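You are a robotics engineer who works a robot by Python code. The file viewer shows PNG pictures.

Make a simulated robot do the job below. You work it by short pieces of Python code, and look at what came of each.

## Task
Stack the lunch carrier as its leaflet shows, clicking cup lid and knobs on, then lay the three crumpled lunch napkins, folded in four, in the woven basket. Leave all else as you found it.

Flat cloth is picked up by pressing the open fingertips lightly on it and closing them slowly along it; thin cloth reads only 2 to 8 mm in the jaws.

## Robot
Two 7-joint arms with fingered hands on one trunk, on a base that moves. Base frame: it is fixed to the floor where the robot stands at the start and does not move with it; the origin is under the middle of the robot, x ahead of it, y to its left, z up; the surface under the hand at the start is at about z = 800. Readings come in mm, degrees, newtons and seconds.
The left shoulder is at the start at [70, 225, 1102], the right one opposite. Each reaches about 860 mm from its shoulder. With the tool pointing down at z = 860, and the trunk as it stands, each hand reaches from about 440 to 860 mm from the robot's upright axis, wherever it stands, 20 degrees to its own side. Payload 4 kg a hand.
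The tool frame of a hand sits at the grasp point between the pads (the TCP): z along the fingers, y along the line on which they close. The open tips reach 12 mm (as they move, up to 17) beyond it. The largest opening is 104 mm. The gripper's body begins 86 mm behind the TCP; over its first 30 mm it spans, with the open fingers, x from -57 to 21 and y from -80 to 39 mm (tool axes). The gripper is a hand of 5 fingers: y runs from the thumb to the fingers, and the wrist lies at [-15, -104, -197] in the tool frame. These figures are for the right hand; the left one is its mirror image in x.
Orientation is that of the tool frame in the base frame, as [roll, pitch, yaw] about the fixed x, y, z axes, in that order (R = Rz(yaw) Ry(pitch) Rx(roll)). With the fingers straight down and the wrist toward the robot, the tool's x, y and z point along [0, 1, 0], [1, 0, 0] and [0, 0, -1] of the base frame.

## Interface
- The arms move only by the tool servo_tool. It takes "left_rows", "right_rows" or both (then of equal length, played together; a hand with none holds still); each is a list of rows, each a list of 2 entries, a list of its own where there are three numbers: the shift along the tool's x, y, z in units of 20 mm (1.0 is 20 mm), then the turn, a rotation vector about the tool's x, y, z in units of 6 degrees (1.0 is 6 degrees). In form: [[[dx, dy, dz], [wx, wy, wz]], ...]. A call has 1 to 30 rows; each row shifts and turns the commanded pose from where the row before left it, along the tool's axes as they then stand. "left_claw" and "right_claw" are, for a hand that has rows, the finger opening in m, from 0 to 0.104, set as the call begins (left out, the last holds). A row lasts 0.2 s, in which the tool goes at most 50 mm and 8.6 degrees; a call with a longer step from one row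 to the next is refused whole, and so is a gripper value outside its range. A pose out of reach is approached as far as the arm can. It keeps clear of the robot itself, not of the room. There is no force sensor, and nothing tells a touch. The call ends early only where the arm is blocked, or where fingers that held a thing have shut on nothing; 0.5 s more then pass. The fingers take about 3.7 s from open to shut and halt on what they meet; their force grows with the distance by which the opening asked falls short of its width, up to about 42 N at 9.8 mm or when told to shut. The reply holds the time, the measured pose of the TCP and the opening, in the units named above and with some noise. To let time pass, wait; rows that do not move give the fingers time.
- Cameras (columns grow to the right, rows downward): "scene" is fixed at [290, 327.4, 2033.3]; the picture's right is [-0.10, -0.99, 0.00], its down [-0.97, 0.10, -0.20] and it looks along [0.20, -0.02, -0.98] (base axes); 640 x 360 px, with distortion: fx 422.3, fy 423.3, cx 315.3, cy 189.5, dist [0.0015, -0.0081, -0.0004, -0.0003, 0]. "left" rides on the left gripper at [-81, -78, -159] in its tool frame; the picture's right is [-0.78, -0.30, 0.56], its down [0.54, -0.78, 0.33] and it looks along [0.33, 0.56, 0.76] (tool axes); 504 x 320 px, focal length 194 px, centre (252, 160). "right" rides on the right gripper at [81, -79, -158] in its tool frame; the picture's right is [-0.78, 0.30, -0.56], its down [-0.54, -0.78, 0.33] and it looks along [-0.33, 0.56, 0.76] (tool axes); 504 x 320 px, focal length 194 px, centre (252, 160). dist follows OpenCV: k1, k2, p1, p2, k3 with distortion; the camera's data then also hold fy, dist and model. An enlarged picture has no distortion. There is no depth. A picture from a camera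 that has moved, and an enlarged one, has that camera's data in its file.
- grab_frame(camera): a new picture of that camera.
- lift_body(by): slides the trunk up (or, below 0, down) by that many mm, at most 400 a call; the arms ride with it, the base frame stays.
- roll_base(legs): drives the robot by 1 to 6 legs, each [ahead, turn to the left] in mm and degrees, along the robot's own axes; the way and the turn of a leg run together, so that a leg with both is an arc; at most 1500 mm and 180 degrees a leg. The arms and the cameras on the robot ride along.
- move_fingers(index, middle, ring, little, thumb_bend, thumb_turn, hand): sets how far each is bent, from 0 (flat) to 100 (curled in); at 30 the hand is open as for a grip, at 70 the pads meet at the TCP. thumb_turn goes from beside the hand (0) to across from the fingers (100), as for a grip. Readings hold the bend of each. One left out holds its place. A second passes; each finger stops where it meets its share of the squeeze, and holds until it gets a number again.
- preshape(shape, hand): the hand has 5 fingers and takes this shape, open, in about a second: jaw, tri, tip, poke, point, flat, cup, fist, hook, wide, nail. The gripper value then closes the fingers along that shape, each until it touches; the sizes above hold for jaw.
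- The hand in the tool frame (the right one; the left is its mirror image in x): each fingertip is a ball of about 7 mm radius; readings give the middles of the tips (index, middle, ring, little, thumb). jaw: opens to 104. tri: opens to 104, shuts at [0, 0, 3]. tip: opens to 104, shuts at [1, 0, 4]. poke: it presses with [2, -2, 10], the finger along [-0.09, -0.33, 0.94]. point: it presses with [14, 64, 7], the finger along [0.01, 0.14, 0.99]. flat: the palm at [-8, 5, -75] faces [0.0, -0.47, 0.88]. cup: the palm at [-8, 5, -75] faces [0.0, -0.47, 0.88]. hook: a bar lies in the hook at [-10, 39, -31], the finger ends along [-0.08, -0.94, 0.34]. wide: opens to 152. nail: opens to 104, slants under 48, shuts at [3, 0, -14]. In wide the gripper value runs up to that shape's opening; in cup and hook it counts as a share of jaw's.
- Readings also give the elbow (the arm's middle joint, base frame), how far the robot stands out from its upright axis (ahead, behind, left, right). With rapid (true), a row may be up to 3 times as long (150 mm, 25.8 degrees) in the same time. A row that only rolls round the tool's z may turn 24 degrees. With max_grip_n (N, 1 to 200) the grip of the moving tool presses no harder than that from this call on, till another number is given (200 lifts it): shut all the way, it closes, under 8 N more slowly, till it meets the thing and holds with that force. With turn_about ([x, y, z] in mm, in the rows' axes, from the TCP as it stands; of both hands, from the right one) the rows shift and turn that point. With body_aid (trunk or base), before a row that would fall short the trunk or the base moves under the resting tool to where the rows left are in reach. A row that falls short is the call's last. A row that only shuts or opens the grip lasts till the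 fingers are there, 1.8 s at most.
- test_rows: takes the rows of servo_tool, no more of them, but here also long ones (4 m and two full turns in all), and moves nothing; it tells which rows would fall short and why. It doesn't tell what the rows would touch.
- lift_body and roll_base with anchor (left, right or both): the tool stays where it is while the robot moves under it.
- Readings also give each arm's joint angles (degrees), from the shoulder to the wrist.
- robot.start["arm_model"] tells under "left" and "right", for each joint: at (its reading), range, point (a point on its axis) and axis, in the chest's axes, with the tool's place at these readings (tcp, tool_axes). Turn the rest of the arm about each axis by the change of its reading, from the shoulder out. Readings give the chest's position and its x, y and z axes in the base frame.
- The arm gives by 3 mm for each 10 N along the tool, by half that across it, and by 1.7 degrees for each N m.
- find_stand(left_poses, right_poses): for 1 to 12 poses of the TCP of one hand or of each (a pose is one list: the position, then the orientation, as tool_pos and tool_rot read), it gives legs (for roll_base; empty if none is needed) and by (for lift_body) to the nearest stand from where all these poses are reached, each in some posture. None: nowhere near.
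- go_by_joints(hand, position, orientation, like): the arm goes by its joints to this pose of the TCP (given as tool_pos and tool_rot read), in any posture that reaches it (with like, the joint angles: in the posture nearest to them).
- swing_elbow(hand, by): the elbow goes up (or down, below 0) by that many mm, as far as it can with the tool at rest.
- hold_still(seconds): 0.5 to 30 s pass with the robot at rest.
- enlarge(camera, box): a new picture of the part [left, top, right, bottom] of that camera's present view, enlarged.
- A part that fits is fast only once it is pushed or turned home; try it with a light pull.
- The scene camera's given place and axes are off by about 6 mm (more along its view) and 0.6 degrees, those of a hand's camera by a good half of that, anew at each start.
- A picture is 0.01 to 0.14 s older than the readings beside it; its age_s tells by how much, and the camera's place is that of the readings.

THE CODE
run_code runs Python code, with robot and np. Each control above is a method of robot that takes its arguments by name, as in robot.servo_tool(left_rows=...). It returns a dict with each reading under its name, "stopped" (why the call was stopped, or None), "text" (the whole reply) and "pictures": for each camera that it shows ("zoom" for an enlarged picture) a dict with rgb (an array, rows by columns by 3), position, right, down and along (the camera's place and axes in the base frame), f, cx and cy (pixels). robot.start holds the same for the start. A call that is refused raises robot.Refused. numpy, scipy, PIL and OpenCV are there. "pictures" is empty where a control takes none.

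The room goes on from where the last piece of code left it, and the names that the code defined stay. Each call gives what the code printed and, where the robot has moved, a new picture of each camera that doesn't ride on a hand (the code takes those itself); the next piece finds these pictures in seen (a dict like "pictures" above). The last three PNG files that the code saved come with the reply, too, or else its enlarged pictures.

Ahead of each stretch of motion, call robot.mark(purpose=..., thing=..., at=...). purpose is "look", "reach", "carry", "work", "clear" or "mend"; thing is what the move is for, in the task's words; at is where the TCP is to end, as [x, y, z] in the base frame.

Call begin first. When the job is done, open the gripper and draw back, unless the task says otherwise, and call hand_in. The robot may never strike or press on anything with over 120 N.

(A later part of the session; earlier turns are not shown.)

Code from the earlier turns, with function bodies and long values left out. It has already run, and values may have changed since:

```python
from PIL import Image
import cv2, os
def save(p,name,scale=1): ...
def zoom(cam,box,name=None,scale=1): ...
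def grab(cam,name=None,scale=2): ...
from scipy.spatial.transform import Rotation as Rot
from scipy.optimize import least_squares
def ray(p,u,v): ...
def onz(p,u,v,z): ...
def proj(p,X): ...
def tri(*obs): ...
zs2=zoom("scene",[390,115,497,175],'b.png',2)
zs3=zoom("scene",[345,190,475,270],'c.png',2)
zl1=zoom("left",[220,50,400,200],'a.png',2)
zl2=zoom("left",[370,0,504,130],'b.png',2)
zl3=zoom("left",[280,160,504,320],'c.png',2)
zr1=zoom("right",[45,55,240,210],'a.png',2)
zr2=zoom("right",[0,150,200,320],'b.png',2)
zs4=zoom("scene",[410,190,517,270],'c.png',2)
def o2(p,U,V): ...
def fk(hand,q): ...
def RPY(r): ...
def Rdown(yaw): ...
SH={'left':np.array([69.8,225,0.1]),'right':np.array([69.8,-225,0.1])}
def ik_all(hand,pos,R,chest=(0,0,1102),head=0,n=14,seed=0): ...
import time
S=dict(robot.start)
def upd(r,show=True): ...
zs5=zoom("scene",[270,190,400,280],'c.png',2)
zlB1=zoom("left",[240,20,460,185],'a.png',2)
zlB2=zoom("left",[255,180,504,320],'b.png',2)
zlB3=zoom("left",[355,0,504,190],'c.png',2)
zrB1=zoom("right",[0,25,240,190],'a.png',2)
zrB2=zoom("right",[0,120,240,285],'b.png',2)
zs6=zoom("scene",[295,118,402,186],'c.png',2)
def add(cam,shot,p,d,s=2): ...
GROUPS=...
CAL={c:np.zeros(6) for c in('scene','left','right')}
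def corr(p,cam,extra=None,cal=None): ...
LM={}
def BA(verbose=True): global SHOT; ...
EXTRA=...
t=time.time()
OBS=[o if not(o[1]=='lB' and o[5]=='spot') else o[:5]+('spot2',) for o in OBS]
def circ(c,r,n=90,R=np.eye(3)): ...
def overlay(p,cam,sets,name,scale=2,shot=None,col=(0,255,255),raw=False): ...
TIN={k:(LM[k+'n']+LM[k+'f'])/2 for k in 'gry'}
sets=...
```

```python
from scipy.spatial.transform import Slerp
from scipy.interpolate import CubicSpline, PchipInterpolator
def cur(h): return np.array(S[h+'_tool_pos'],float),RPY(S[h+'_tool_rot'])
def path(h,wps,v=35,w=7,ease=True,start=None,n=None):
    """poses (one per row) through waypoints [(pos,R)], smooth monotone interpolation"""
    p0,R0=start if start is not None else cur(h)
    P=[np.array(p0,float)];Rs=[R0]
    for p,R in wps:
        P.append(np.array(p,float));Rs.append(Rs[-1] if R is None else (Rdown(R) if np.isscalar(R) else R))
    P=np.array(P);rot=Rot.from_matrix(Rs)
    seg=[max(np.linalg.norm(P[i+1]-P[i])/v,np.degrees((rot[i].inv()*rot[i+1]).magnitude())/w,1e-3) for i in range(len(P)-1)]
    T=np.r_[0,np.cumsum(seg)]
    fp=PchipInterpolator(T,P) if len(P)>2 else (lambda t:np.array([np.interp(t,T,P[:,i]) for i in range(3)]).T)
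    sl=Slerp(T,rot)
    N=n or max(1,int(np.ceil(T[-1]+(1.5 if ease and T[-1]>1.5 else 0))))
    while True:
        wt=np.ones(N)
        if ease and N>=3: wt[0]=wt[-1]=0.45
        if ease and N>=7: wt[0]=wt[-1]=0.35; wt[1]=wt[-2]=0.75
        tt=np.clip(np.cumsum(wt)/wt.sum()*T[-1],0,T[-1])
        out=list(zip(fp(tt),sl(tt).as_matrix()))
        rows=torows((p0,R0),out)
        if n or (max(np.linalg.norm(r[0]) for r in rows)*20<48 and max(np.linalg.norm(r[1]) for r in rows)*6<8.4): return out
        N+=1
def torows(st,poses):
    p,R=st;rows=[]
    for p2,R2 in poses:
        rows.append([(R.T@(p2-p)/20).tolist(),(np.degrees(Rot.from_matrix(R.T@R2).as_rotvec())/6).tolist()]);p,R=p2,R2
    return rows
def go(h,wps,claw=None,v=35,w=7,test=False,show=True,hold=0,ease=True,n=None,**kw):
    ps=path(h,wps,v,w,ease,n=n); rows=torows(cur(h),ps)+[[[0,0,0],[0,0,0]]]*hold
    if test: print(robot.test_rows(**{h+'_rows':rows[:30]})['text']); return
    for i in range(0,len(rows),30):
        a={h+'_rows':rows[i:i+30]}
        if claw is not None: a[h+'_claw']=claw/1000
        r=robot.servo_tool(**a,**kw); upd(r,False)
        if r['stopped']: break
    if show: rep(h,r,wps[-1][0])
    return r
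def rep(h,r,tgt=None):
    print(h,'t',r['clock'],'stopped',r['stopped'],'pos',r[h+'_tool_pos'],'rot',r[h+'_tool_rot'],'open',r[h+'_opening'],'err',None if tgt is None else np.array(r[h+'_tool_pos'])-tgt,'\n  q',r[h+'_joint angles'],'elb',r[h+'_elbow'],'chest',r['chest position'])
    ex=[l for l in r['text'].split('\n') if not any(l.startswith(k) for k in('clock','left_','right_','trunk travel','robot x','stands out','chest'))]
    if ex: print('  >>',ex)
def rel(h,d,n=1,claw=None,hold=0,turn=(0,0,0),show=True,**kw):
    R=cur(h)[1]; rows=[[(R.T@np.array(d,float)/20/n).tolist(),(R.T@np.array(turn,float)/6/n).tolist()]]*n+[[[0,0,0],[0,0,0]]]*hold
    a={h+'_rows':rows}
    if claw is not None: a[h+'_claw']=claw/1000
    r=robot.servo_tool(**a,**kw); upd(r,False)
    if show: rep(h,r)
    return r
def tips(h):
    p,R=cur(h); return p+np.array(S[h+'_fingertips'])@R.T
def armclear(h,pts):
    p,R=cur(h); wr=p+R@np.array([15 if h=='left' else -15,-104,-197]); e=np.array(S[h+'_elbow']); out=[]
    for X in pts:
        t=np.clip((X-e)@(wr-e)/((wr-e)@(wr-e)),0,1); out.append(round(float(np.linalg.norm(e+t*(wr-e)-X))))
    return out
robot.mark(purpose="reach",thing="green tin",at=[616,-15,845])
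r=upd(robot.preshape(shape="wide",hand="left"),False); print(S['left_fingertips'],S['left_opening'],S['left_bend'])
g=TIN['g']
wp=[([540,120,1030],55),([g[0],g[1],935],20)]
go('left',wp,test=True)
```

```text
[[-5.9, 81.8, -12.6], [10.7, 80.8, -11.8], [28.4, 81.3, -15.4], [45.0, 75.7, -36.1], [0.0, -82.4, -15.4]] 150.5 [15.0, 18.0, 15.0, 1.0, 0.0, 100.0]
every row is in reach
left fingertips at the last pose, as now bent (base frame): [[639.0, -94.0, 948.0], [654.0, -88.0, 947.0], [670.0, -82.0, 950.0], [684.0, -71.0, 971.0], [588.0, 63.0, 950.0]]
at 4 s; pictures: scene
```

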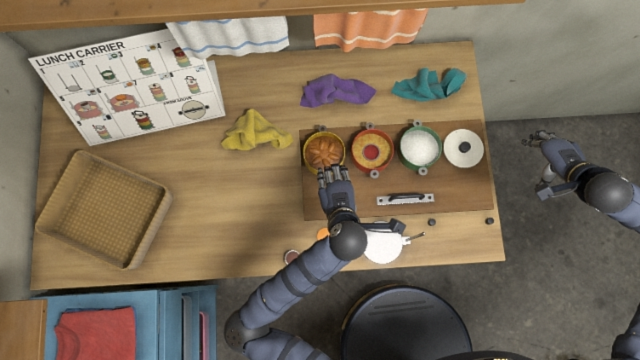

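```python
r=go('left',wp,claw=132)
print(S['left_fingertips'],S['left_bend']); print(tips('left'))
print('forearm to rod tips',armclear('left',[LM['rodL'],LM['rodR']]))
plC=grab('left','a.png')
zlC1=zoom('left',[150,90,400,300],'b.png',2)
```

```text
left t 6.8 stopped None pos [616.5, -15.7, 935.0] rot [-179.9, 0.2, 20.1] open 131.8 err [-0.  -0.5  0. ] 
  q [69.4, 5.3, -51.9, 48.8, 73.1, -71.3, -39.0] elb [328.0, 240.0, 1088.0] chest [-55.0, -0.3, 1192.4]
  >> ["left joints allow a turn about the tool's z of: [20.0, -130.0]"]
[[-6.3, 73.2, -5.7], [11.5, 72.1, -5.2], [26.3, 73.1, -9.1], [43.1, 70.4, -28.8], [0.0, -74.1, -7.3]] [22.0, 22.0, 21.0, 12.0, 0.0, 100.0]
[[635.8 -86.6 940.6]
 [652.1 -79.5 940. ]
 [666.4 -75.3 943.9]
 [681.3 -67.  963.5]
 [591.1  53.9 942.4]]
forearm to rod tips [83, 171]
at 7 s; pictures: scene, a.png, b.png
```

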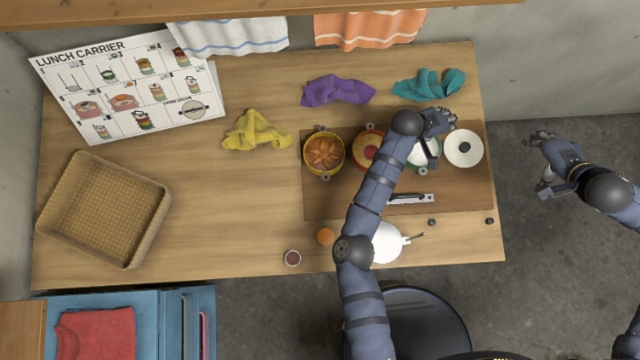

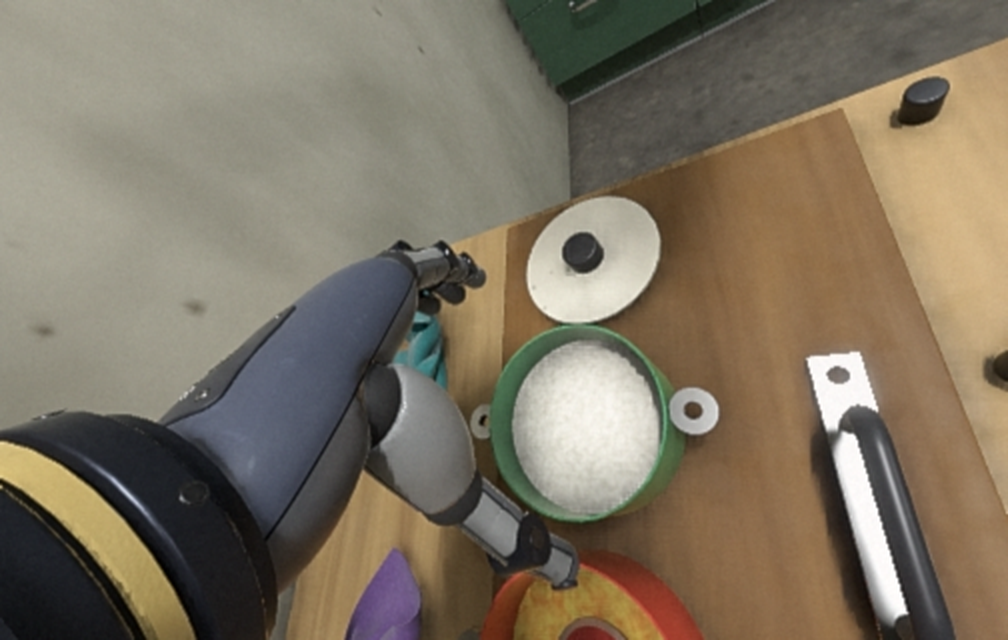

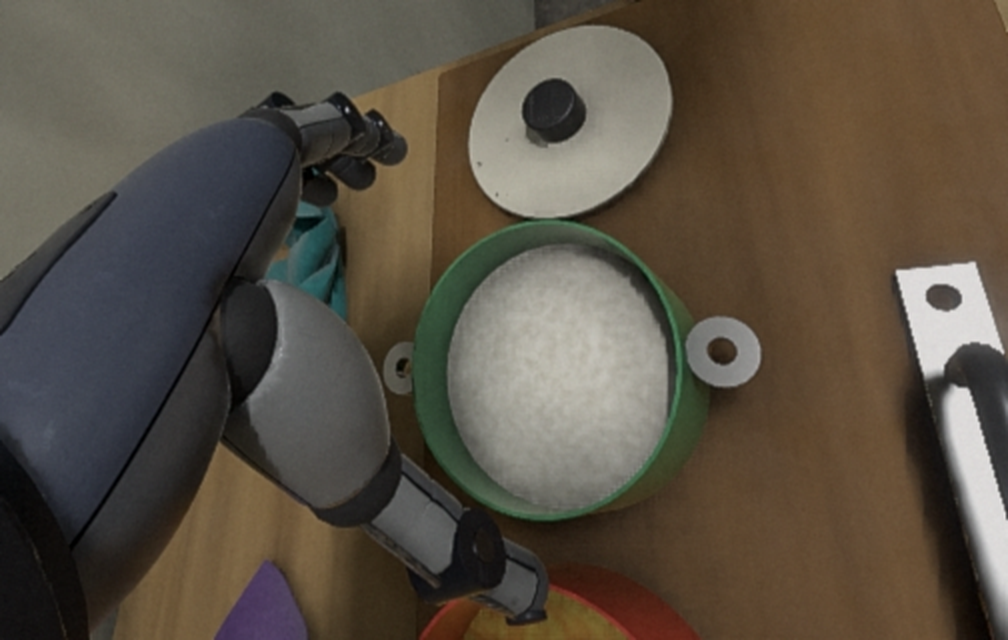

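```python
add('left','lC',zlC1,dict(gn=(723,351),bhR=(944,297),bRf=(895,270),bRn=(976,263),matRf=(440,72),spot=(479,163),spot2=(497,194),lidk=(552,104)))
add('left','lC',plC,dict(matRn=(843,109),k2=(929,89)))
BA()
print(S['left_joint angles'])
# elbow circle at grasp pose
for z in (935,840):
  sh=np.array(S['chest position'])+SH['left']; wr=np.array([616.5,-15.2,z])+Rdown(20)@[15,-104,-197]
  d=np.linalg.norm(wr-sh); a=(330.5**2-310.6**2+d*d)/(2*d); rr=np.sqrt(330.5**2-a*a); u=(wr-sh)/d
  e1=np.cross([0,0,1],u);e1/=np.linalg.norm(e1);e2=np.cross(u,e1)
  for an in(-60,-30,0,30): print(z,an,sh+a*u+rr*(np.cos(np.radians(an))*e1+np.sin(np.radians(an))*e2))
```

```text
scene [-0.73  4.24  1.66  0.21  0.09  0.47] sd [2.53 2.22 4.2  0.09 0.11 0.18]
left [-0.09 -1.66 -1.08 -0.26 -0.13 -0.37] sd [1.29 1.17 1.89 0.14 0.11 0.16]
right [-0.52 -0.86  1.66 -0.17  0.08  0.26] sd [1.47 1.35 1.92 0.16 0.15 0.17]
rms 0.3340353728062015 [(('left', 'l0', 'well'), array([-1.  , -0.63])), (('left', 'lB', 'bhR'), array([-0.17,  1.09])), (('left', 'lC', 'lidk'), array([-1.42, -0.12]))]
bLf [492.8 124.4 814.5] [1.  1.  2.9]
bLn [469.7 125.6 814.5] [1.  0.9 2.9]
bRf [484.7 -42.1 814.4] [1.  0.9 2.9]
bRn [461.2 -40.9 814.4] [0.9 0.8 2.9]
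bhL [481.  113.7 814.5] [1.  0.9 2.9]
bhR [473.6 -29.6 814.6] [0.9 0.8 2.9]
cup [344.  385.5 831.7] [1.4 1.9 3.3]
gf [688.2 -19.1 857.2] [1.7 1.3 2.8]
gn [545.2 -11.3 857.3] [1.1 0.9 2.8]
k1 [401.1 -25.1 819.5] [0.8 0.8 3. ]
k2 [ 385.7 -192.5  819.6] [1.  1.2 3. ]
lidk [ 609.7 -154.9  835. ] [1.5 1.4 3.1]
matLf [726.  328.5 808.2] [2.1 2.  3. ]
matLn [447.9 341.7 808.2] [1.3 1.7 3. ]
matRf [ 697.  -228.8  808.2] [1.9 1.7 3. ]
matRn [ 419.3 -213.5  808.1] [1.1 1.3 3. ]
rf [695.5 120.3 857.2] [1.7 1.4 2.8]
rn [552.3 127.9 857.3] [1.2 1.  2.8]
rodL [ 365.2  199.7 1013.6] [0.9 1.1 2.8]
rodR [ 357.8   56.3 1013.6] [0.8 0.8 2.8]
spot [ 661.8 -140.9  819.7] [1.7 1.4 3. ]
spot2 [ 651.5 -117.9  819.7] [1.6 1.3 3. ]
tLf [376.3 209.  810. ] [1.  1.1 3.2]
tLn [355.1 210.7 810. ] [1.  1.1 3.2]
tRf [367.8  45.2 810. ] [0.8 0.8 3.2]
tRn [346.8  46.3 810. ] [0.8 0.8 3.2]
well [623.1 124.1 834.7] [1.5 1.2 3. ]
yf [702.6 259.6 857.2] [1.9 1.7 2.8]
yn [559.1 267.7 857.3] [1.4 1.5 2.8]
[69.4, 5.3, -51.9, 48.8, 73.1, -71.3, -39.0]
935 -60 [ 318.6  211.4 1063.1]
935 -30 [ 332.3  251.  1104.5]
935 0 [ 341.4  264.5 1161.2]
935 30 [ 343.5  248.4 1217.8]
840 -60 [ 306.   201.4 1037.9]
840 -30 [ 321.4  231.1 1069.3]
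840 0 [ 335.   240.  1112.1]
840 30 [ 343.2  225.9 1155. ]
at 7 s; pictures: none, as the robot has not moved
```

```python
r=upd(robot.swing_elbow(hand='left',by=75),False); rep('left',r)
g=(LM['gn']+LM['gf'])/2
r=go('left',[([g[0],g[1],880],20)],v=25)
print('forearm to rod tips',armclear('left',[LM['rodL'],LM['rodR']]))
if min(armclear('left',[LM['rodL'],LM['rodR']]))>95:
    r=go('left',[([g[0],g[1],842],20)],v=15)
    print('forearm to rod tips',armclear('left',[LM['rodL'],LM['rodR']]))
p=grab('left','a.png')
```

```text
left t 8.1 stopped None pos [616.6, -15.5, 935.5] rot [-179.9, 0.0, 20.3] open 131.8 err None 
  q [83.7, 10.5, -89.3, 49.2, 107.8, -54.9, -38.8] elb [341.0, 266.0, 1158.0] chest [-55.1, -0.2, 1193.8]
left t 9.3 stopped None pos [616.9, -15.5, 879.8] rot [-179.9, 0.0, 19.8] open 131.8 err [ 0.2 -0.3 -0.2] 
  q [79.2, 8.5, -91.0, 44.5, 109.6, -51.4, -44.4] elb [338.0, 254.0, 1130.0] chest [-55.0, -0.2, 1191.7]
  >> ["left joints allow a turn about the tool's z of: [20.0, -130.0]"]
forearm to rod tips [110, 181]
left t 10.7 stopped None pos [616.7, -15.3, 843.4] rot [-179.9, 0.0, 19.8] open 131.8 err [-0.  -0.1  1.4] 
  q [75.3, 6.3, -89.6, 39.7, 109.0, -50.1, -48.6] elb [334.0, 242.0, 1108.0] chest [-55.5, -0.1, 1191.7]
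  >> ["left joints allow a turn about the tool's z of: [10.0, -20.0]"]
forearm to rod tips [84, 162]
at 11 s; pictures: scene, a.png
```

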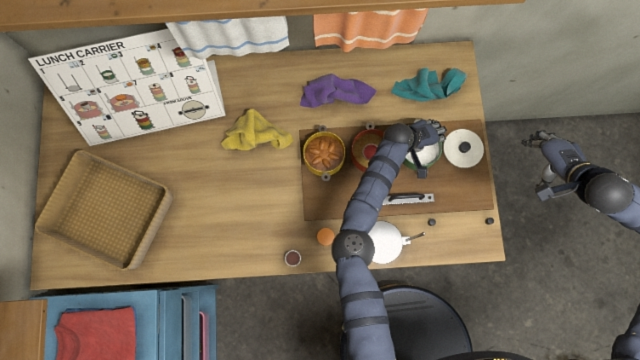

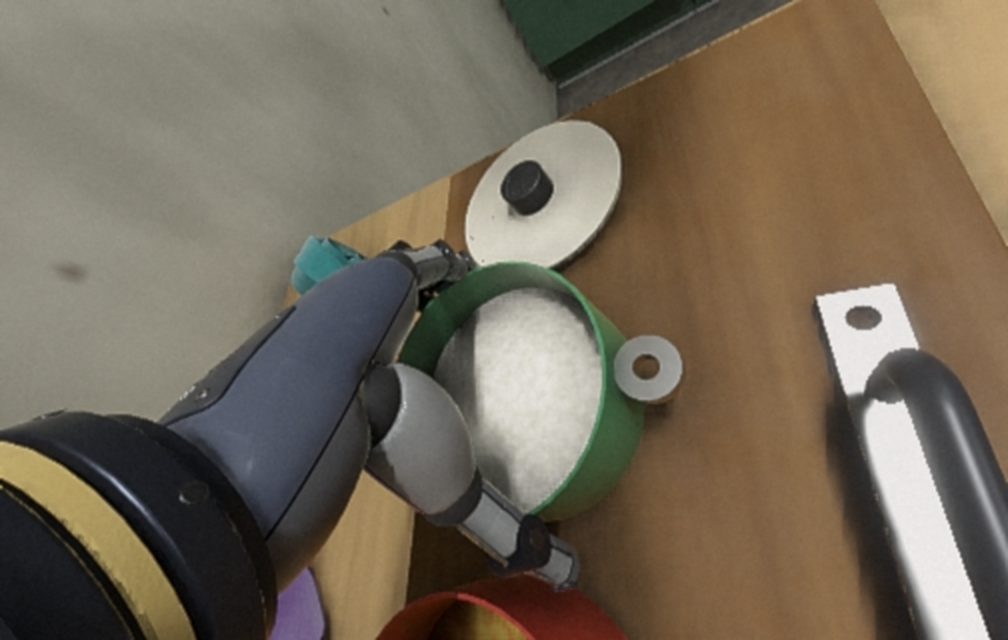

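```python
zlD=zoom('left',[180,105,360,305],'a.png',2)
RIM=9.3
sets=[circ([g[0],g[1],g[2]+RIM],59,120),circ(LM['gn'],12.3,24),circ(LM['gn'],4.7,12),tips('left')]
overlay(zlD,'left',sets,'a.png')
z=zoom('scene',[370,105,470,190],'b.png',2)
print(S['left_fingertips'],S['left_bend'])
```

```text
[[-6.1, 73.9, -6.0], [11.5, 72.1, -5.2], [26.3, 73.1, -9.1], [43.1, 70.4, -28.8], [0.0, -74.1, -7.3]] [21.0, 22.0, 21.0, 12.0, 0.0, 100.0]
at 11 s; pictures: a.png, b.png
```

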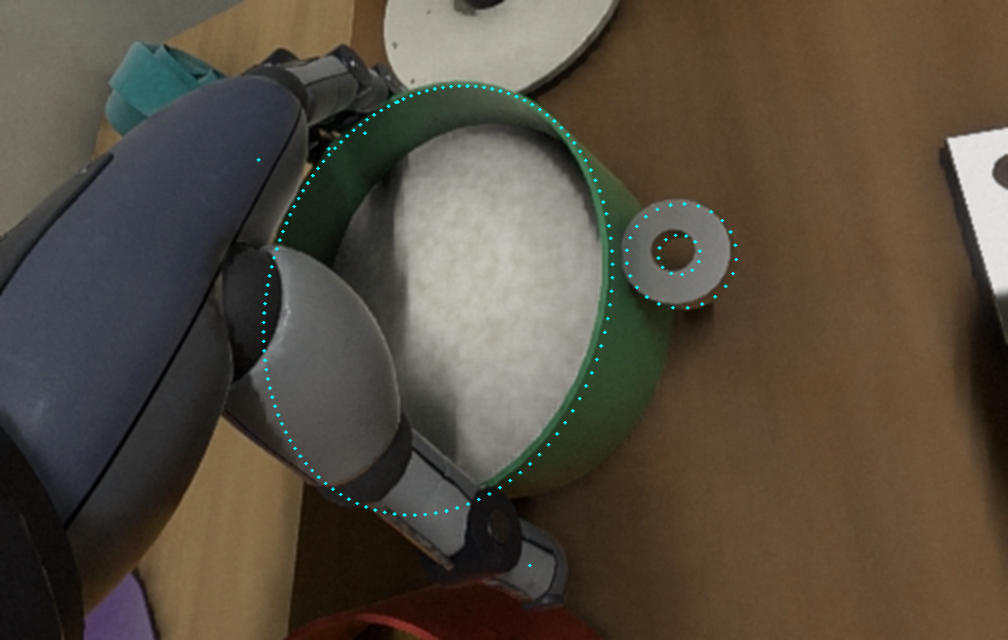

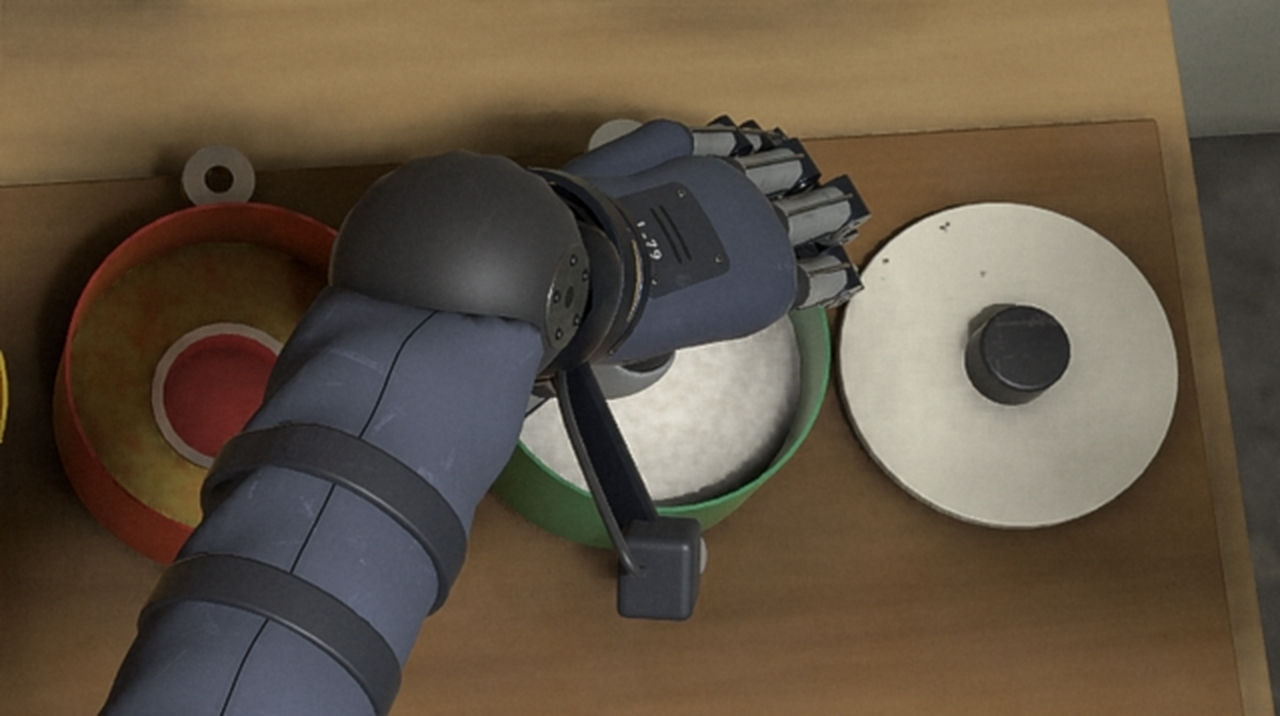

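```python
def intool(p,cam,h,U,V,x=None,y=None,z=None,s=2):
    o,d=ray(corr(p,cam),U/s,V/s); t,R=cur(h); o=R.T@(o-t); d=R.T@d
    i,val=(0,x) if x is not None else ((1,y) if y is not None else (2,z))
    return o+d*(val-o[i])/d[i]
for nm,U,V,x in[('IPaxle',497,527,-9),('MCP',385,465,-6),('tip end',555,598,0),('inner1',412,432,0),('inner2',480,487,0),('inner3',522,525,0),('inner4',556,538,0),('idx PIP',345,62,-13),('idx DIP',380,78,-12)]:
    print(nm,intool(zlD,'left','left',U,V,x=x))
```

```text
IPaxle [ -9.  -66.4 -32.3]
MCP [ -6.  -52.5 -60. ]
tip end [  0.  -81.8  -0.4]
inner1 [  0.  -43.7 -40.3]
inner2 [  0.  -56.2 -18.9]
inner3 [  0.  -65.6  -4.8]
inner4 [  0.  -70.1  10.8]
idx PIP [-13.   62.3 -44.9]
idx DIP [-12.   69.4 -24.6]
at 11 s; pictures: none, as the robot has not moved
```

```python
r=rel('left',[0,0,4],n=2,claw=100,hold=5,max_grip_n=28)
print(S['left_fingertips'],S['left_bend'])
zlD=zoom('left',[180,105,360,305])
overlay(zlD,'left',sets,'a.png')
```

```text
left t 12.7 stopped None pos [616.6, -14.8, 847.2] rot [179.9, 0.0, 19.8] open 120.1 err None 
  q [75.6, 6.8, -89.6, 40.5, 108.8, -50.1, -48.1] elb [334.0, 244.0, 1110.0] chest [-55.5, 0.1, 1191.7]
  >> ["left joints allow a turn about the tool's z of: [10.0, -20.0]"]
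[[-6.3, 69.4, -3.7], [11.2, 64.9, 0.5], [26.7, 61.9, -0.9], [43.2, 59.7, -21.3], [-0.7, -64.4, -1.7]] [25.0, 27.0, 29.0, 27.0, 14.0, 97.0]
at 13 s; pictures: scene, a.png
```

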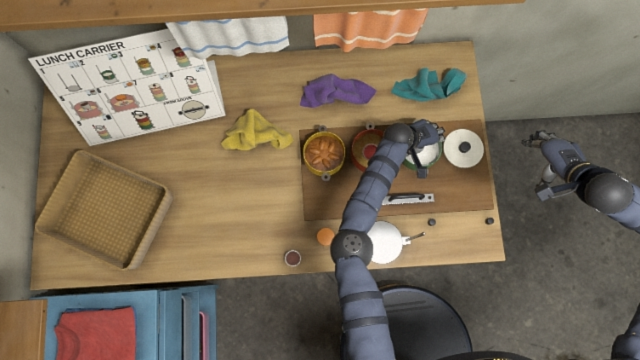

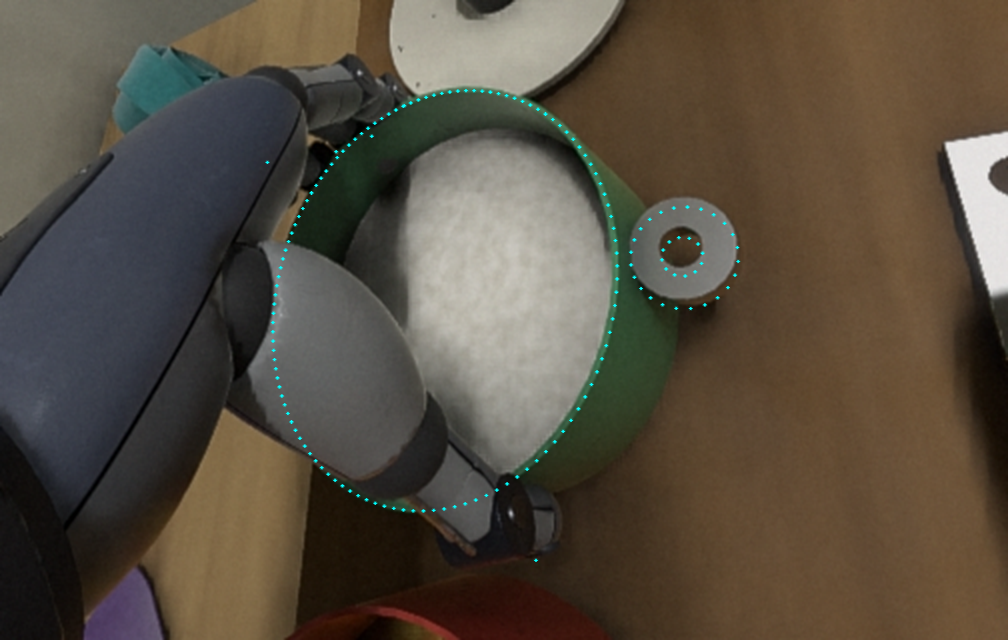

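```python
robot.mark(purpose="carry",thing="green tin",at=[361,128,850])
r=go('left',[([g[0],g[1],910],20)],v=18)
print(S['left_fingertips'],S['left_bend'])
zlE=zoom('left',[180,105,360,305],'a.png',2)
```

```text
left t 14.2 stopped None pos [617.5, -15.1, 908.9] rot [-179.9, 0.0, 19.8] open 118.6 err [ 0.8  0.1 -1.1] 
  q [81.7, 9.6, -90.2, 47.0, 108.8, -53.3, -41.7] elb [340.0, 261.0, 1145.0] chest [-54.3, -0.1, 1192.4]
  >> ["left joints allow a turn about the tool's z of: [20.0, -130.0]"]
[[-5.8, 67.8, -3.9], [11.2, 64.9, 0.5], [28.2, 61.4, -0.7], [43.2, 59.7, -21.3], [-0.7, -62.8, -1.5]] [26.0, 27.0, 29.0, 27.0, 38.0, 97.0]
at 14 s; pictures: scene, a.png
```

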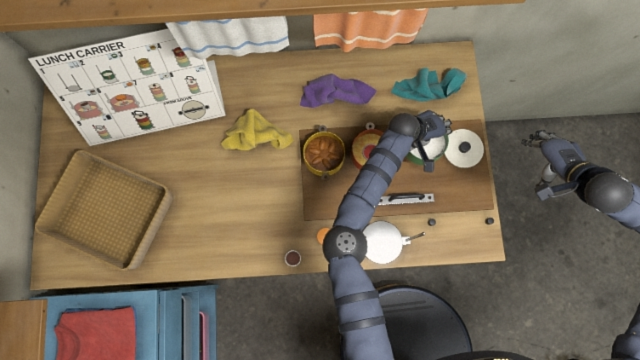

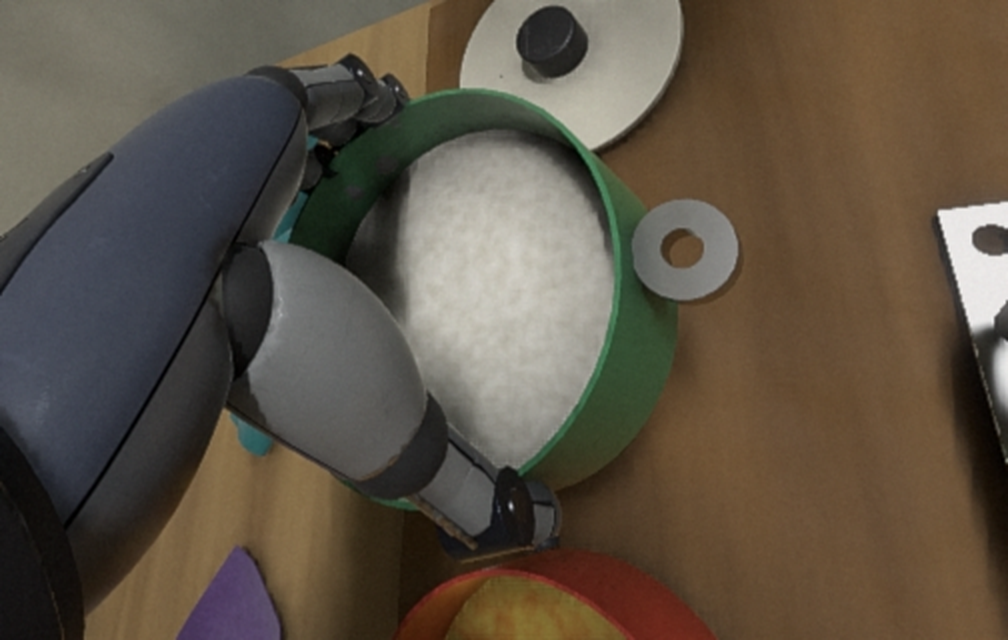

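```python
from scipy.ndimage import map_coordinates, gaussian_filter
def edges(p,q,X,rng=4,minq=6,sig=0.8):
    """X closed curve (n,3) -> for each model point the nearest strong edge along the normal"""
    im=gaussian_filter(p['rgb'].astype(float),(sig,sig,0))
    uv=proj(q,X); t=np.roll(uv,-1,0)-np.roll(uv,1,0); t/=np.linalg.norm(t,axis=1)[:,None]; nrm=np.c_[t[:,1],-t[:,0]]
    ss=np.arange(-rng,rng+.01,.25); out=[]
    for i in range(len(X)):
        P=uv[i]+ss[:,None]*nrm[i]
        if P.min()<1 or P[:,0].max()>im.shape[1]-1 or P[:,1].max()>im.shape[0]-1: continue
        c=np.array([map_coordinates(im[...,k],[P[:,1]-.5,P[:,0]-.5],order=1) for k in range(3)]).T
        gm=np.linalg.norm(np.gradient(c,.25,axis=0),axis=1); gm=gaussian_filter(gm,1.5)
        pk=[j for j in range(1,len(ss)-1) if gm[j]>=gm[j-1] and gm[j]>gm[j+1] and gm[j]>minq]
        if not pk: continue
        j=max(pk,key=lambda j:gm[j]*np.exp(-ss[j]**2/(2*(rng*.6)**2)))
        dj=(gm[j-1]-gm[j+1])/(2*(gm[j-1]-2*gm[j]+gm[j+1]))
        out.append((i,uv[i]+(ss[j]+dj*.25)*nrm[i],nrm[i]))
    return out
def fit(views,model,x0,sig0,rngs=(6,4,2.5,2),name=None,vis=None):
    """views: [(pic,corrected cam)], model(x)->list of closed curves in world"""
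    x=np.array(x0,float);x0=x.copy()
    for rng in rngs:
        E=[]
        for vi,(p,q) in enumerate(views):
            for ci,X in enumerate(model(x)):
                e=edges(p,q,X,rng)
                if vis: e=[k for k in e if vis(vi,ci,k[0],k[1])]
                if e: E.append((vi,ci,np.array([k[0] for k in e]),np.array([k[1] for k in e]),np.array([k[2] for k in e])))
        def f(x):
            C=model(x)
            return np.concatenate([((proj(views[vi][1],C[ci][I])-P)*N).sum(1)/.5 for vi,ci,I,P,N in E]+[(x-x0)/sig0])
        s=least_squares(f,x,loss='cauchy',f_scale=1.5);x=s.x
    n=len(s.fun)-len(x); sd=np.sqrt(np.diag(np.linalg.pinv(s.jac.T@s.jac)))
    with np.printoptions(precision=2): print('fit',x,'sd',sd,'n',n,'inl',int((np.abs(s.fun[:n])<1.5).sum()))
    if name:
        for vi,nm in enumerate([name] if isinstance(name,str) else name):
            if nm: overlay(views[vi][1],None,model(x),nm,raw=True)
    return x
def V(p,cam,shot=None): return (p,corr(p,cam,SHOT.get(shot)))
# tin dimensions from the still views
def m(x):
    c=np.array([x[0],x[1],g[2]+x[2]]); return [circ(c,x[3],120),circ(LM['gn'],x[4],36),circ(LM['gn'],x[5],20)]
x=fit([V(zr1,'right','r0'),V(zlC1,'left','lC'),V(zs2,'scene'),V(zlB1,'left','lB')],m,[g[0],g[1],9.3,59.2,12.3,4.7],np.array([1,1,1,1,1,1.]),rngs=(2,1.5,1.5),name=['a.png','b.png','c.png'])
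print(g)
```

```text
fit [616.73 -15.18  10.11  59.76  12.47   4.94] sd [0.04 0.03 0.08 0.02 0.04 0.04] n 644 inl 592
[616.7 -15.2 857.3]
at 14 s; pictures: a.png, b.png, c.png
```

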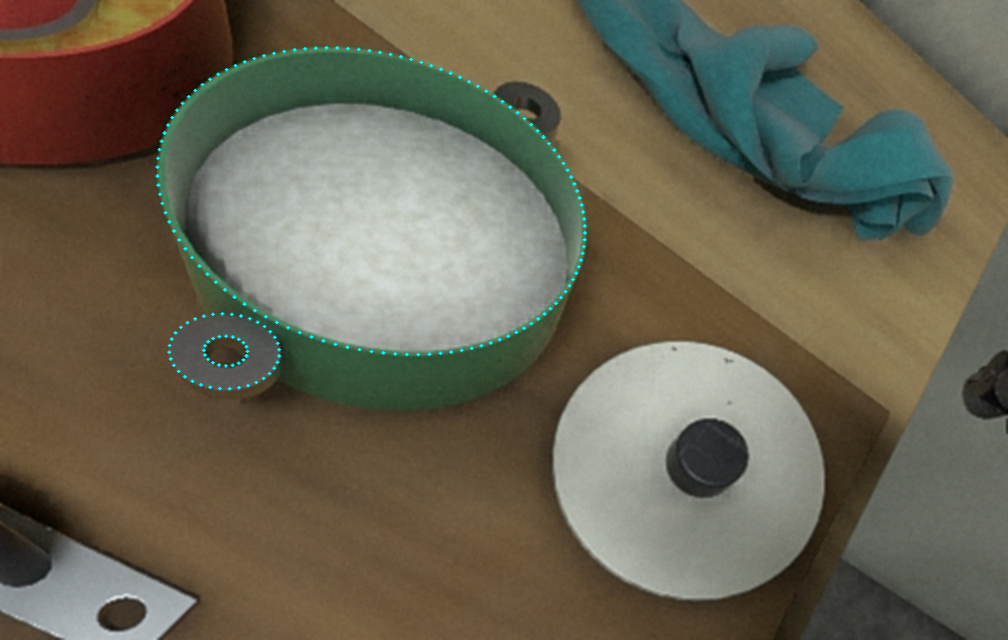

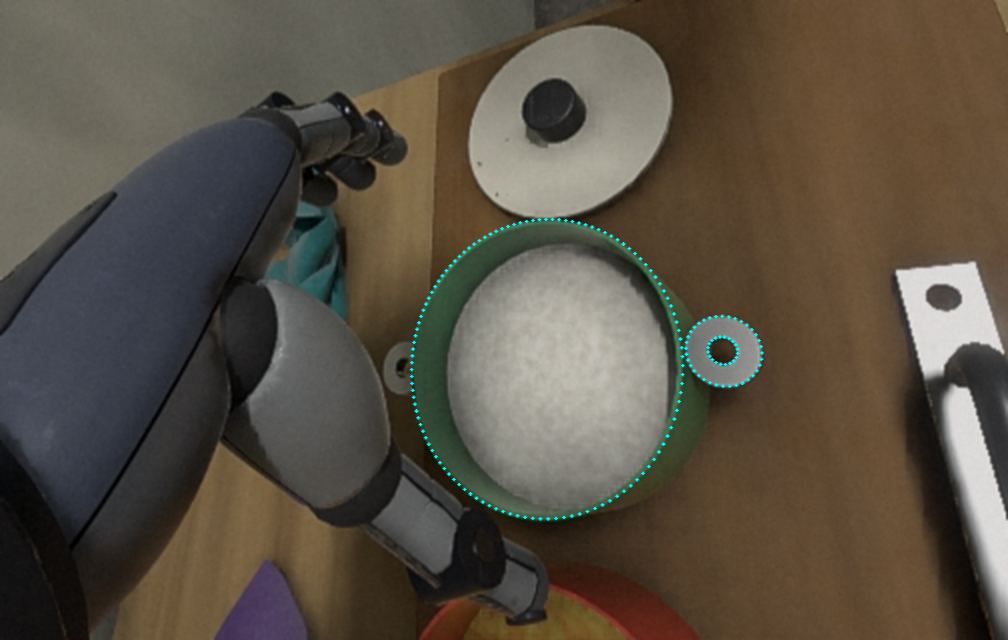

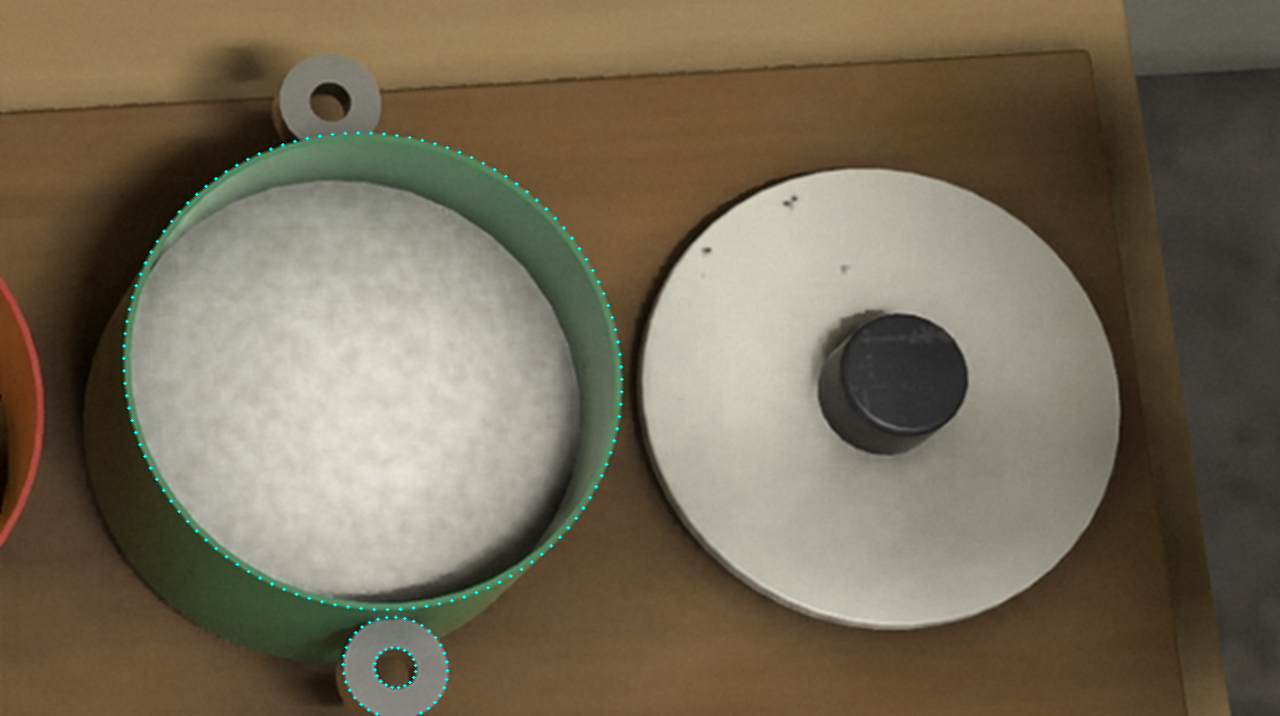

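```python
RO,RI,RIM,EH=59.7,58.2,10.1,71.8
def tinR(x): return Rot.from_euler('z',x[3],degrees=True).as_matrix()@Rot.from_rotvec(np.radians([x[4],x[5],0])).as_matrix()
def tinmodel(x):
    c=np.array(x[:3]);R=tinR(x)
    return [circ(c+R@[0,0,RIM],RO,120,R),circ(c+R@[0,0,RIM],RI,120,R),circ(c+R@[-EH,0,0],12.45,36,R),circ(c+R@[-EH,0,0],4.95,20,R)]
def fittin(p,cam,x0,name='a.png',rngs=(6,4,2.5,1.5),sig=(3,3,3,3,1.5,1.5)):
    q=corr(p,cam); C=tinmodel(np.array(x0,float)); c=np.array(x0[:3])
    def vis(vi,ci,i,uv):
        if ci>1: return True
        X=C[ci][i]; near=(X-c)[:2]@(q['position']-X)[:2]>0
        return near==(ci==1)
    return fit([(p,q)],tinmodel,x0,np.array(sig,float),rngs=rngs,name=name,vis=vis)
xt=fittin(zlE,'left',[617,-15,g[2]+61.5,-4.5,0,0])
def inhand(h,c,R):
    p,Rh=cur(h); return Rh.T@(np.array(c)-p),Rh.T@R
def handfor(ih,c,R):
    Rh=R@ih[1].T; return np.array(c)-Rh@ih[0],Rh
IH=inhand('left',xt[:3],tinR(xt)); print(IH[0],IH[0]+IH[1]@[EH,0,0],IH[0]-IH[1]@[EH,0,0])
CC=(LM['rodL']+LM['rodR'])/2; d=LM['rodL']-LM['rodR']; CA=np.degrees(np.arctan2(d[1],d[0])); print(CC,CA)
Rz=lambda a:Rot.from_euler('z',a,degrees=True).as_matrix()
pp,RR=handfor(IH,[CC[0],CC[1],1040],Rz(CA)); print(pp,Rot.from_matrix(RR).as_euler('xyz',degrees=True))
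```

```text
fit [618.3  -16.31 916.99  -2.53  -0.33  -0.48] sd [0.08 0.06 0.13 0.17 0.16 0.15] n 99 inl 91
[ 0.3  1.4 -8.1] [66.8 28.7 -8.8] [-66.1 -25.9  -7.4]
[ 361.5  128.  1013.6] 87.04735940581405
[ 360.2  127.2 1031.9] [-179.4    0.3  109.4]
at 14 s; pictures: a.png
```

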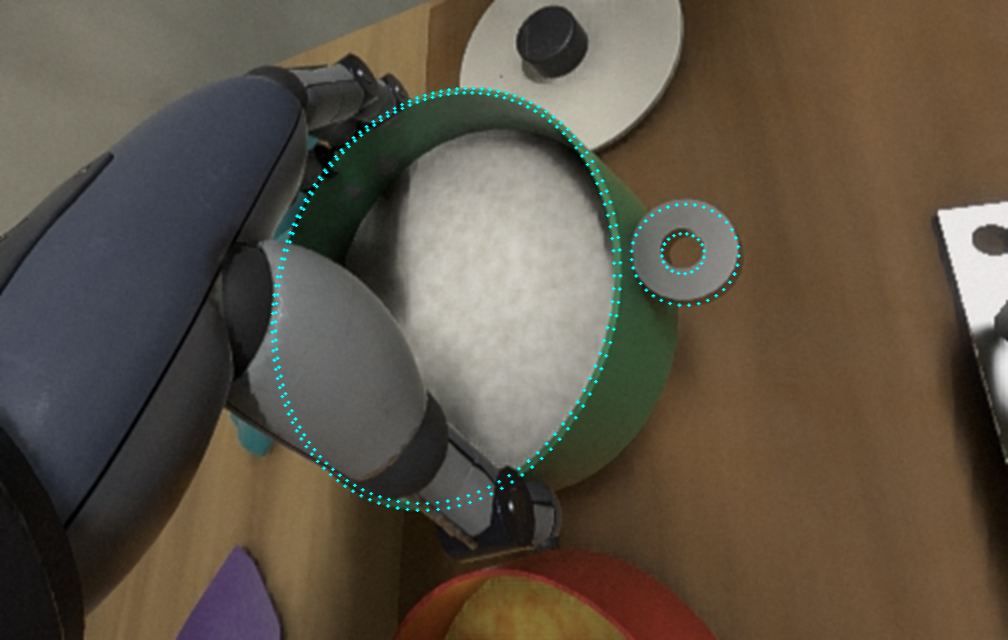

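```python
xt=fittin(zlE,'left',[618.2,-16.3,917.3,-1.4,0,0],rngs=(3,2.5,2,1.5))
IH=inhand('left',xt[:3],tinR(xt)); print(IH[0],IH[0]+IH[1]@[EH,0,0],IH[0]-IH[1]@[EH,0,0])
pp,RR=handfor(IH,[CC[0],CC[1],1040],Rz(CA)); print(pp,Rot.from_matrix(RR).as_euler('xyz',degrees=True))
wp=[([560,30,1040],45),([pp[0]+60,pp[1]-10,1075],95),(pp+[0,0,30],RR),(pp,RR)]
go('left',wp,test=True)
```

```text
fit [618.31 -16.31 916.98  -1.5   -0.42  -0.5 ] sd [0.07 0.06 0.13 0.06 0.15 0.14] n 139 inl 132
[ 0.4  1.4 -8.1] [67.2 27.5 -8.8] [-66.5 -24.7  -7.4]
[ 360.2  127.2 1031.9] [-179.3    0.3  108.3]
every row is in reach
left fingertips at the last pose, as now bent (base frame): [[425.0, 143.0, 1034.0], [417.0, 158.0, 1029.0], [407.0, 173.0, 1031.0], [402.0, 187.0, 1051.0], [299.0, 106.0, 1033.0]]
at 14 s; pictures: scene, a.png
```

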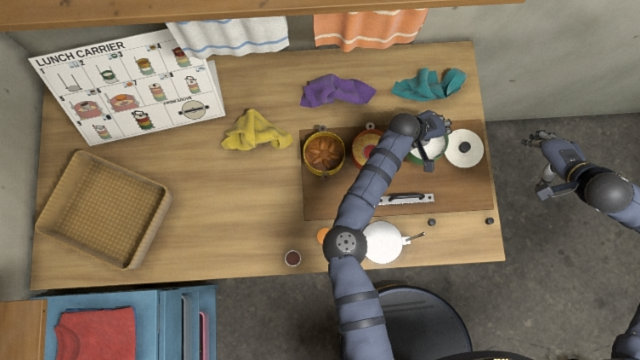

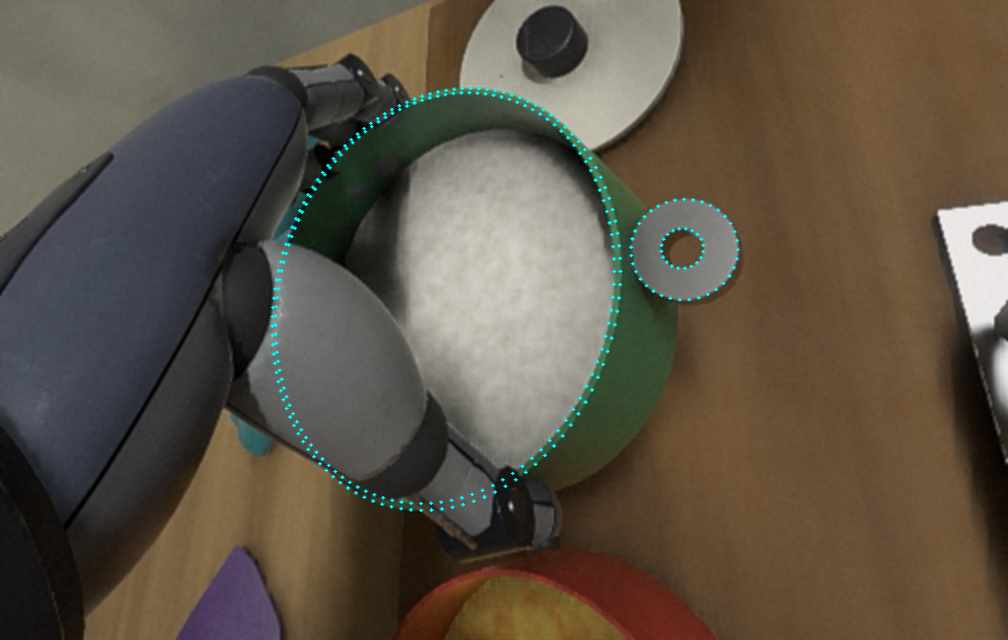

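```python
pp,RR=handfor(IH,[CC[0],CC[1],1033],Rz(CA))
wp=[([560,30,1030],45),([pp[0]+55,pp[1]-12,1075],96),([pp[0],pp[1],1062],RR),(pp,RR)]
r=go('left',wp,v=30,w=6)
def tinnow(h,ih):
    p,R=cur(h); Rt=R@ih[1]; c=p+R@ih[0]; yaw=np.degrees(np.arctan2(Rt[1,0],Rt[0,0])); rv=np.degrees(Rot.from_matrix(Rz(yaw).T@Rt).as_rotvec())
    return np.r_[c,yaw,rv[:2]]
zlF=zoom('left',[180,105,360,305])
xt=fittin(zlF,'left',tinnow('left',IH),rngs=(3,2.5,2,1.5))
print(tinnow('left',IH))
overlay(zlF,'left',tinmodel(xt)+[circ(LM['rodR'],1.8,8),circ(LM['rodL'],1.8,8)],'a.png')
plF=grab('left','b.png')
zsF=zoom('scene',[330,195,450,275],'c.png',2)
```

```text
left t 18.5 stopped None pos [358.6, 126.7, 1022.8] rot [-179.4, 0.5, 108.6] open 117.4 err [-1.6 -0.5 -2.1] 
  q [118.0, 36.2, -111.4, 137.8, 69.6, -87.7, 120.3] elb [263.0, 405.0, 1317.0] chest [-54.8, 0.1, 1193.5]
  >> ["left joints allow a turn about the tool's z of: [270.0, -100.0]"]
fit [ 360.46  127.54 1030.13   88.13    1.19    0.04] sd [0.09 0.08 0.16 0.08 0.16 0.15] n 131 inl 121
[ 359.9  127.6 1030.9   87.3   -0.1    0.1]
at 19 s; pictures: scene, a.png, b.png, c.png
```

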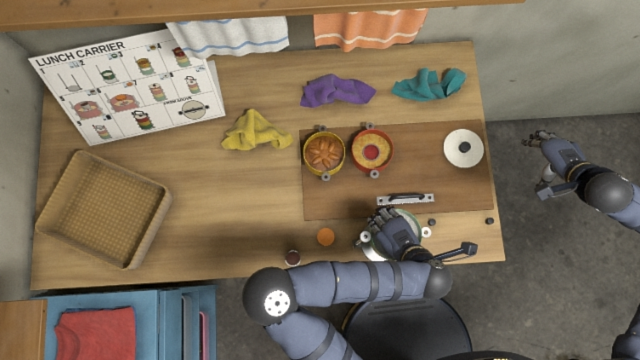

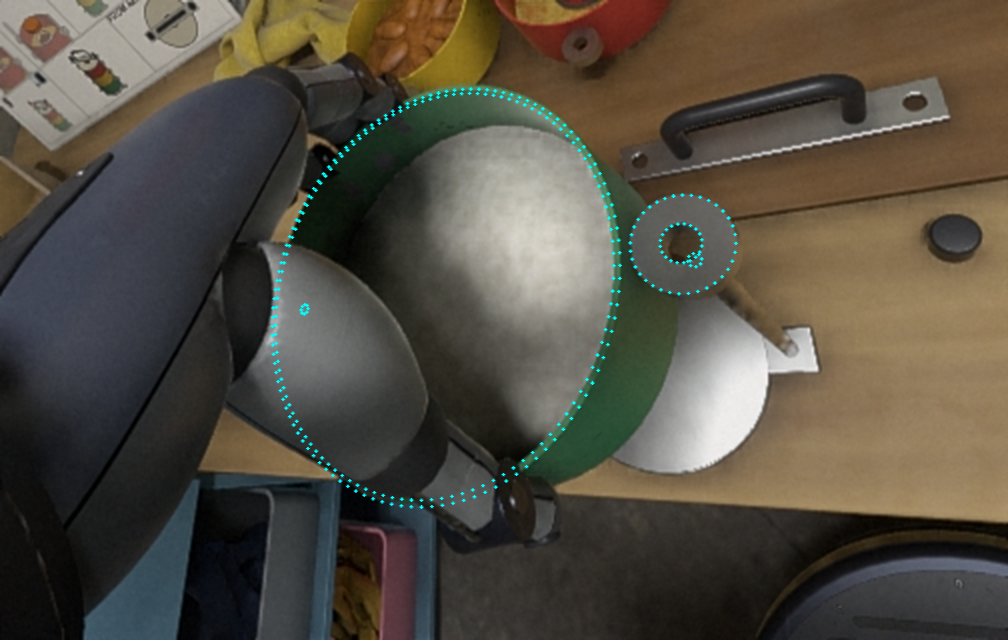

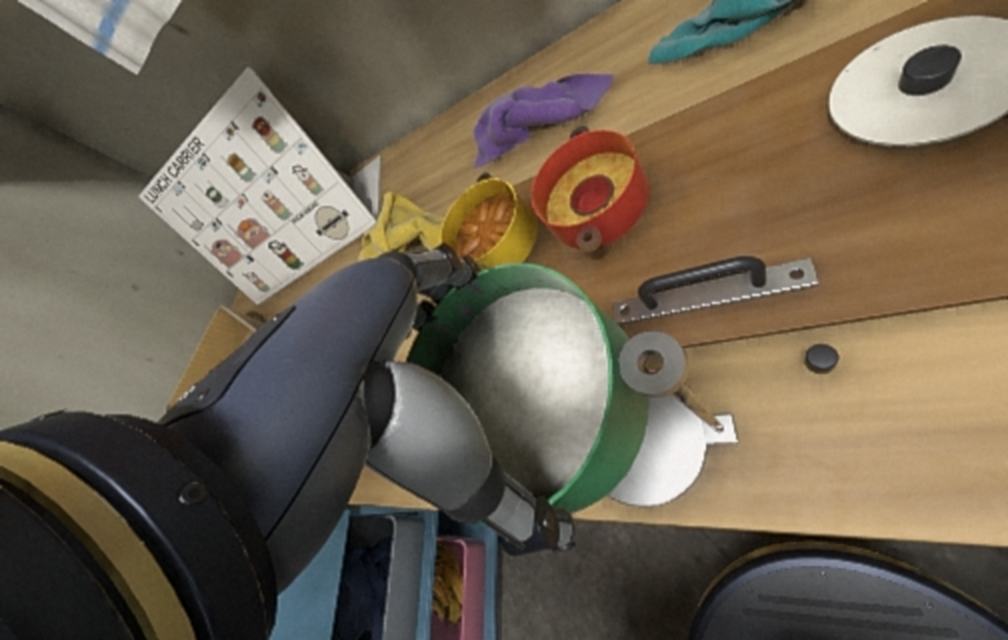

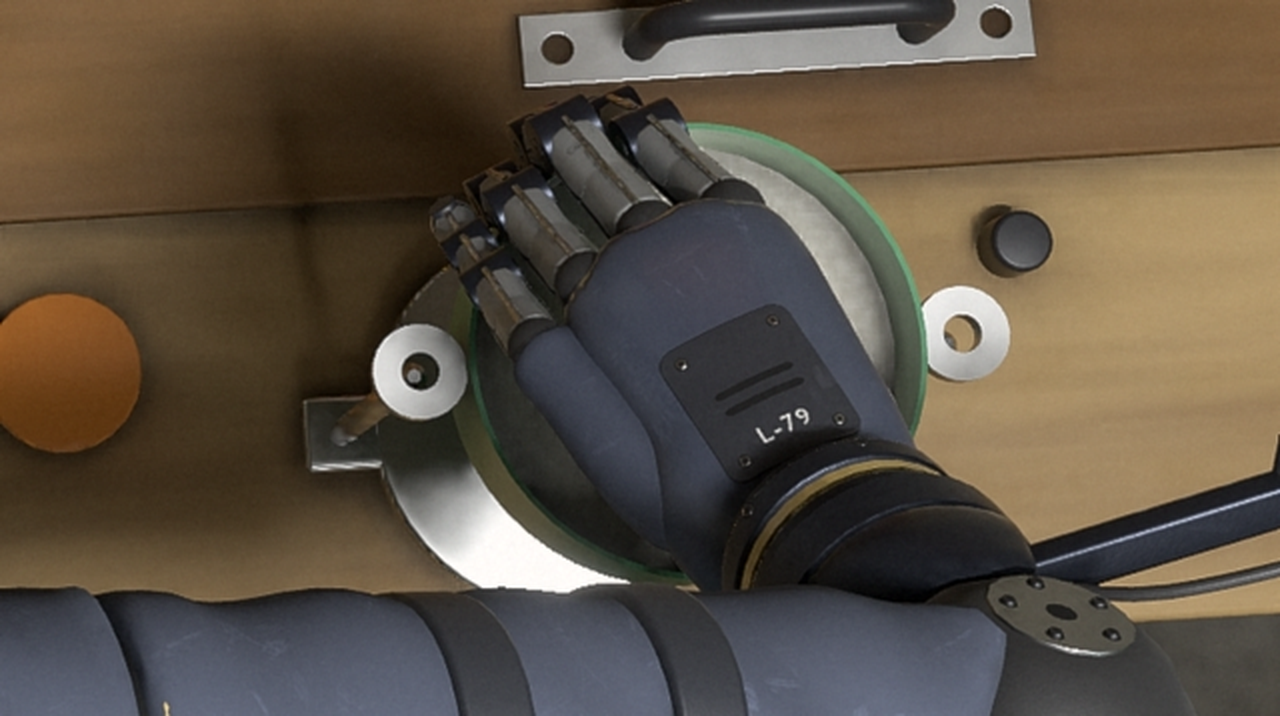

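```python
qs=corr(zsF,'scene')
Rt=tinR(xt); eL=xt[:3]+Rt@[EH,0,0]; eR=xt[:3]-Rt@[EH,0,0]
print('hand cam',eL,eR)
sL=onz(qs,419.5/2,371/2,eL[2]); sR=onz(qs,963/2,333/2,eR[2]); print('scene',sL,sR,np.linalg.norm(sL-sR))
print('rods',LM['rodL'],LM['rodR'], onz(qs,413/2,376/2,LM['rodL'][2]))
print(tri((qs,963/2,333/2),(corr(zlF,'left'),682/2,243/2)))
```

```text
hand cam [ 362.8  199.3 1030.1] [ 358.1   55.8 1030.2]
scene [ 365.1  200.1 1030.1] [ 358.9   56.3 1030.2] 143.9533186637962
rods [ 365.2  199.7 1013.6] [ 357.8   56.3 1013.6] [ 365.3  199.9 1013.6]
(array([ 358.8,   55.8, 1028.2]), [0.17, 0.17])
at 19 s; pictures: none, as the robot has not moved
```

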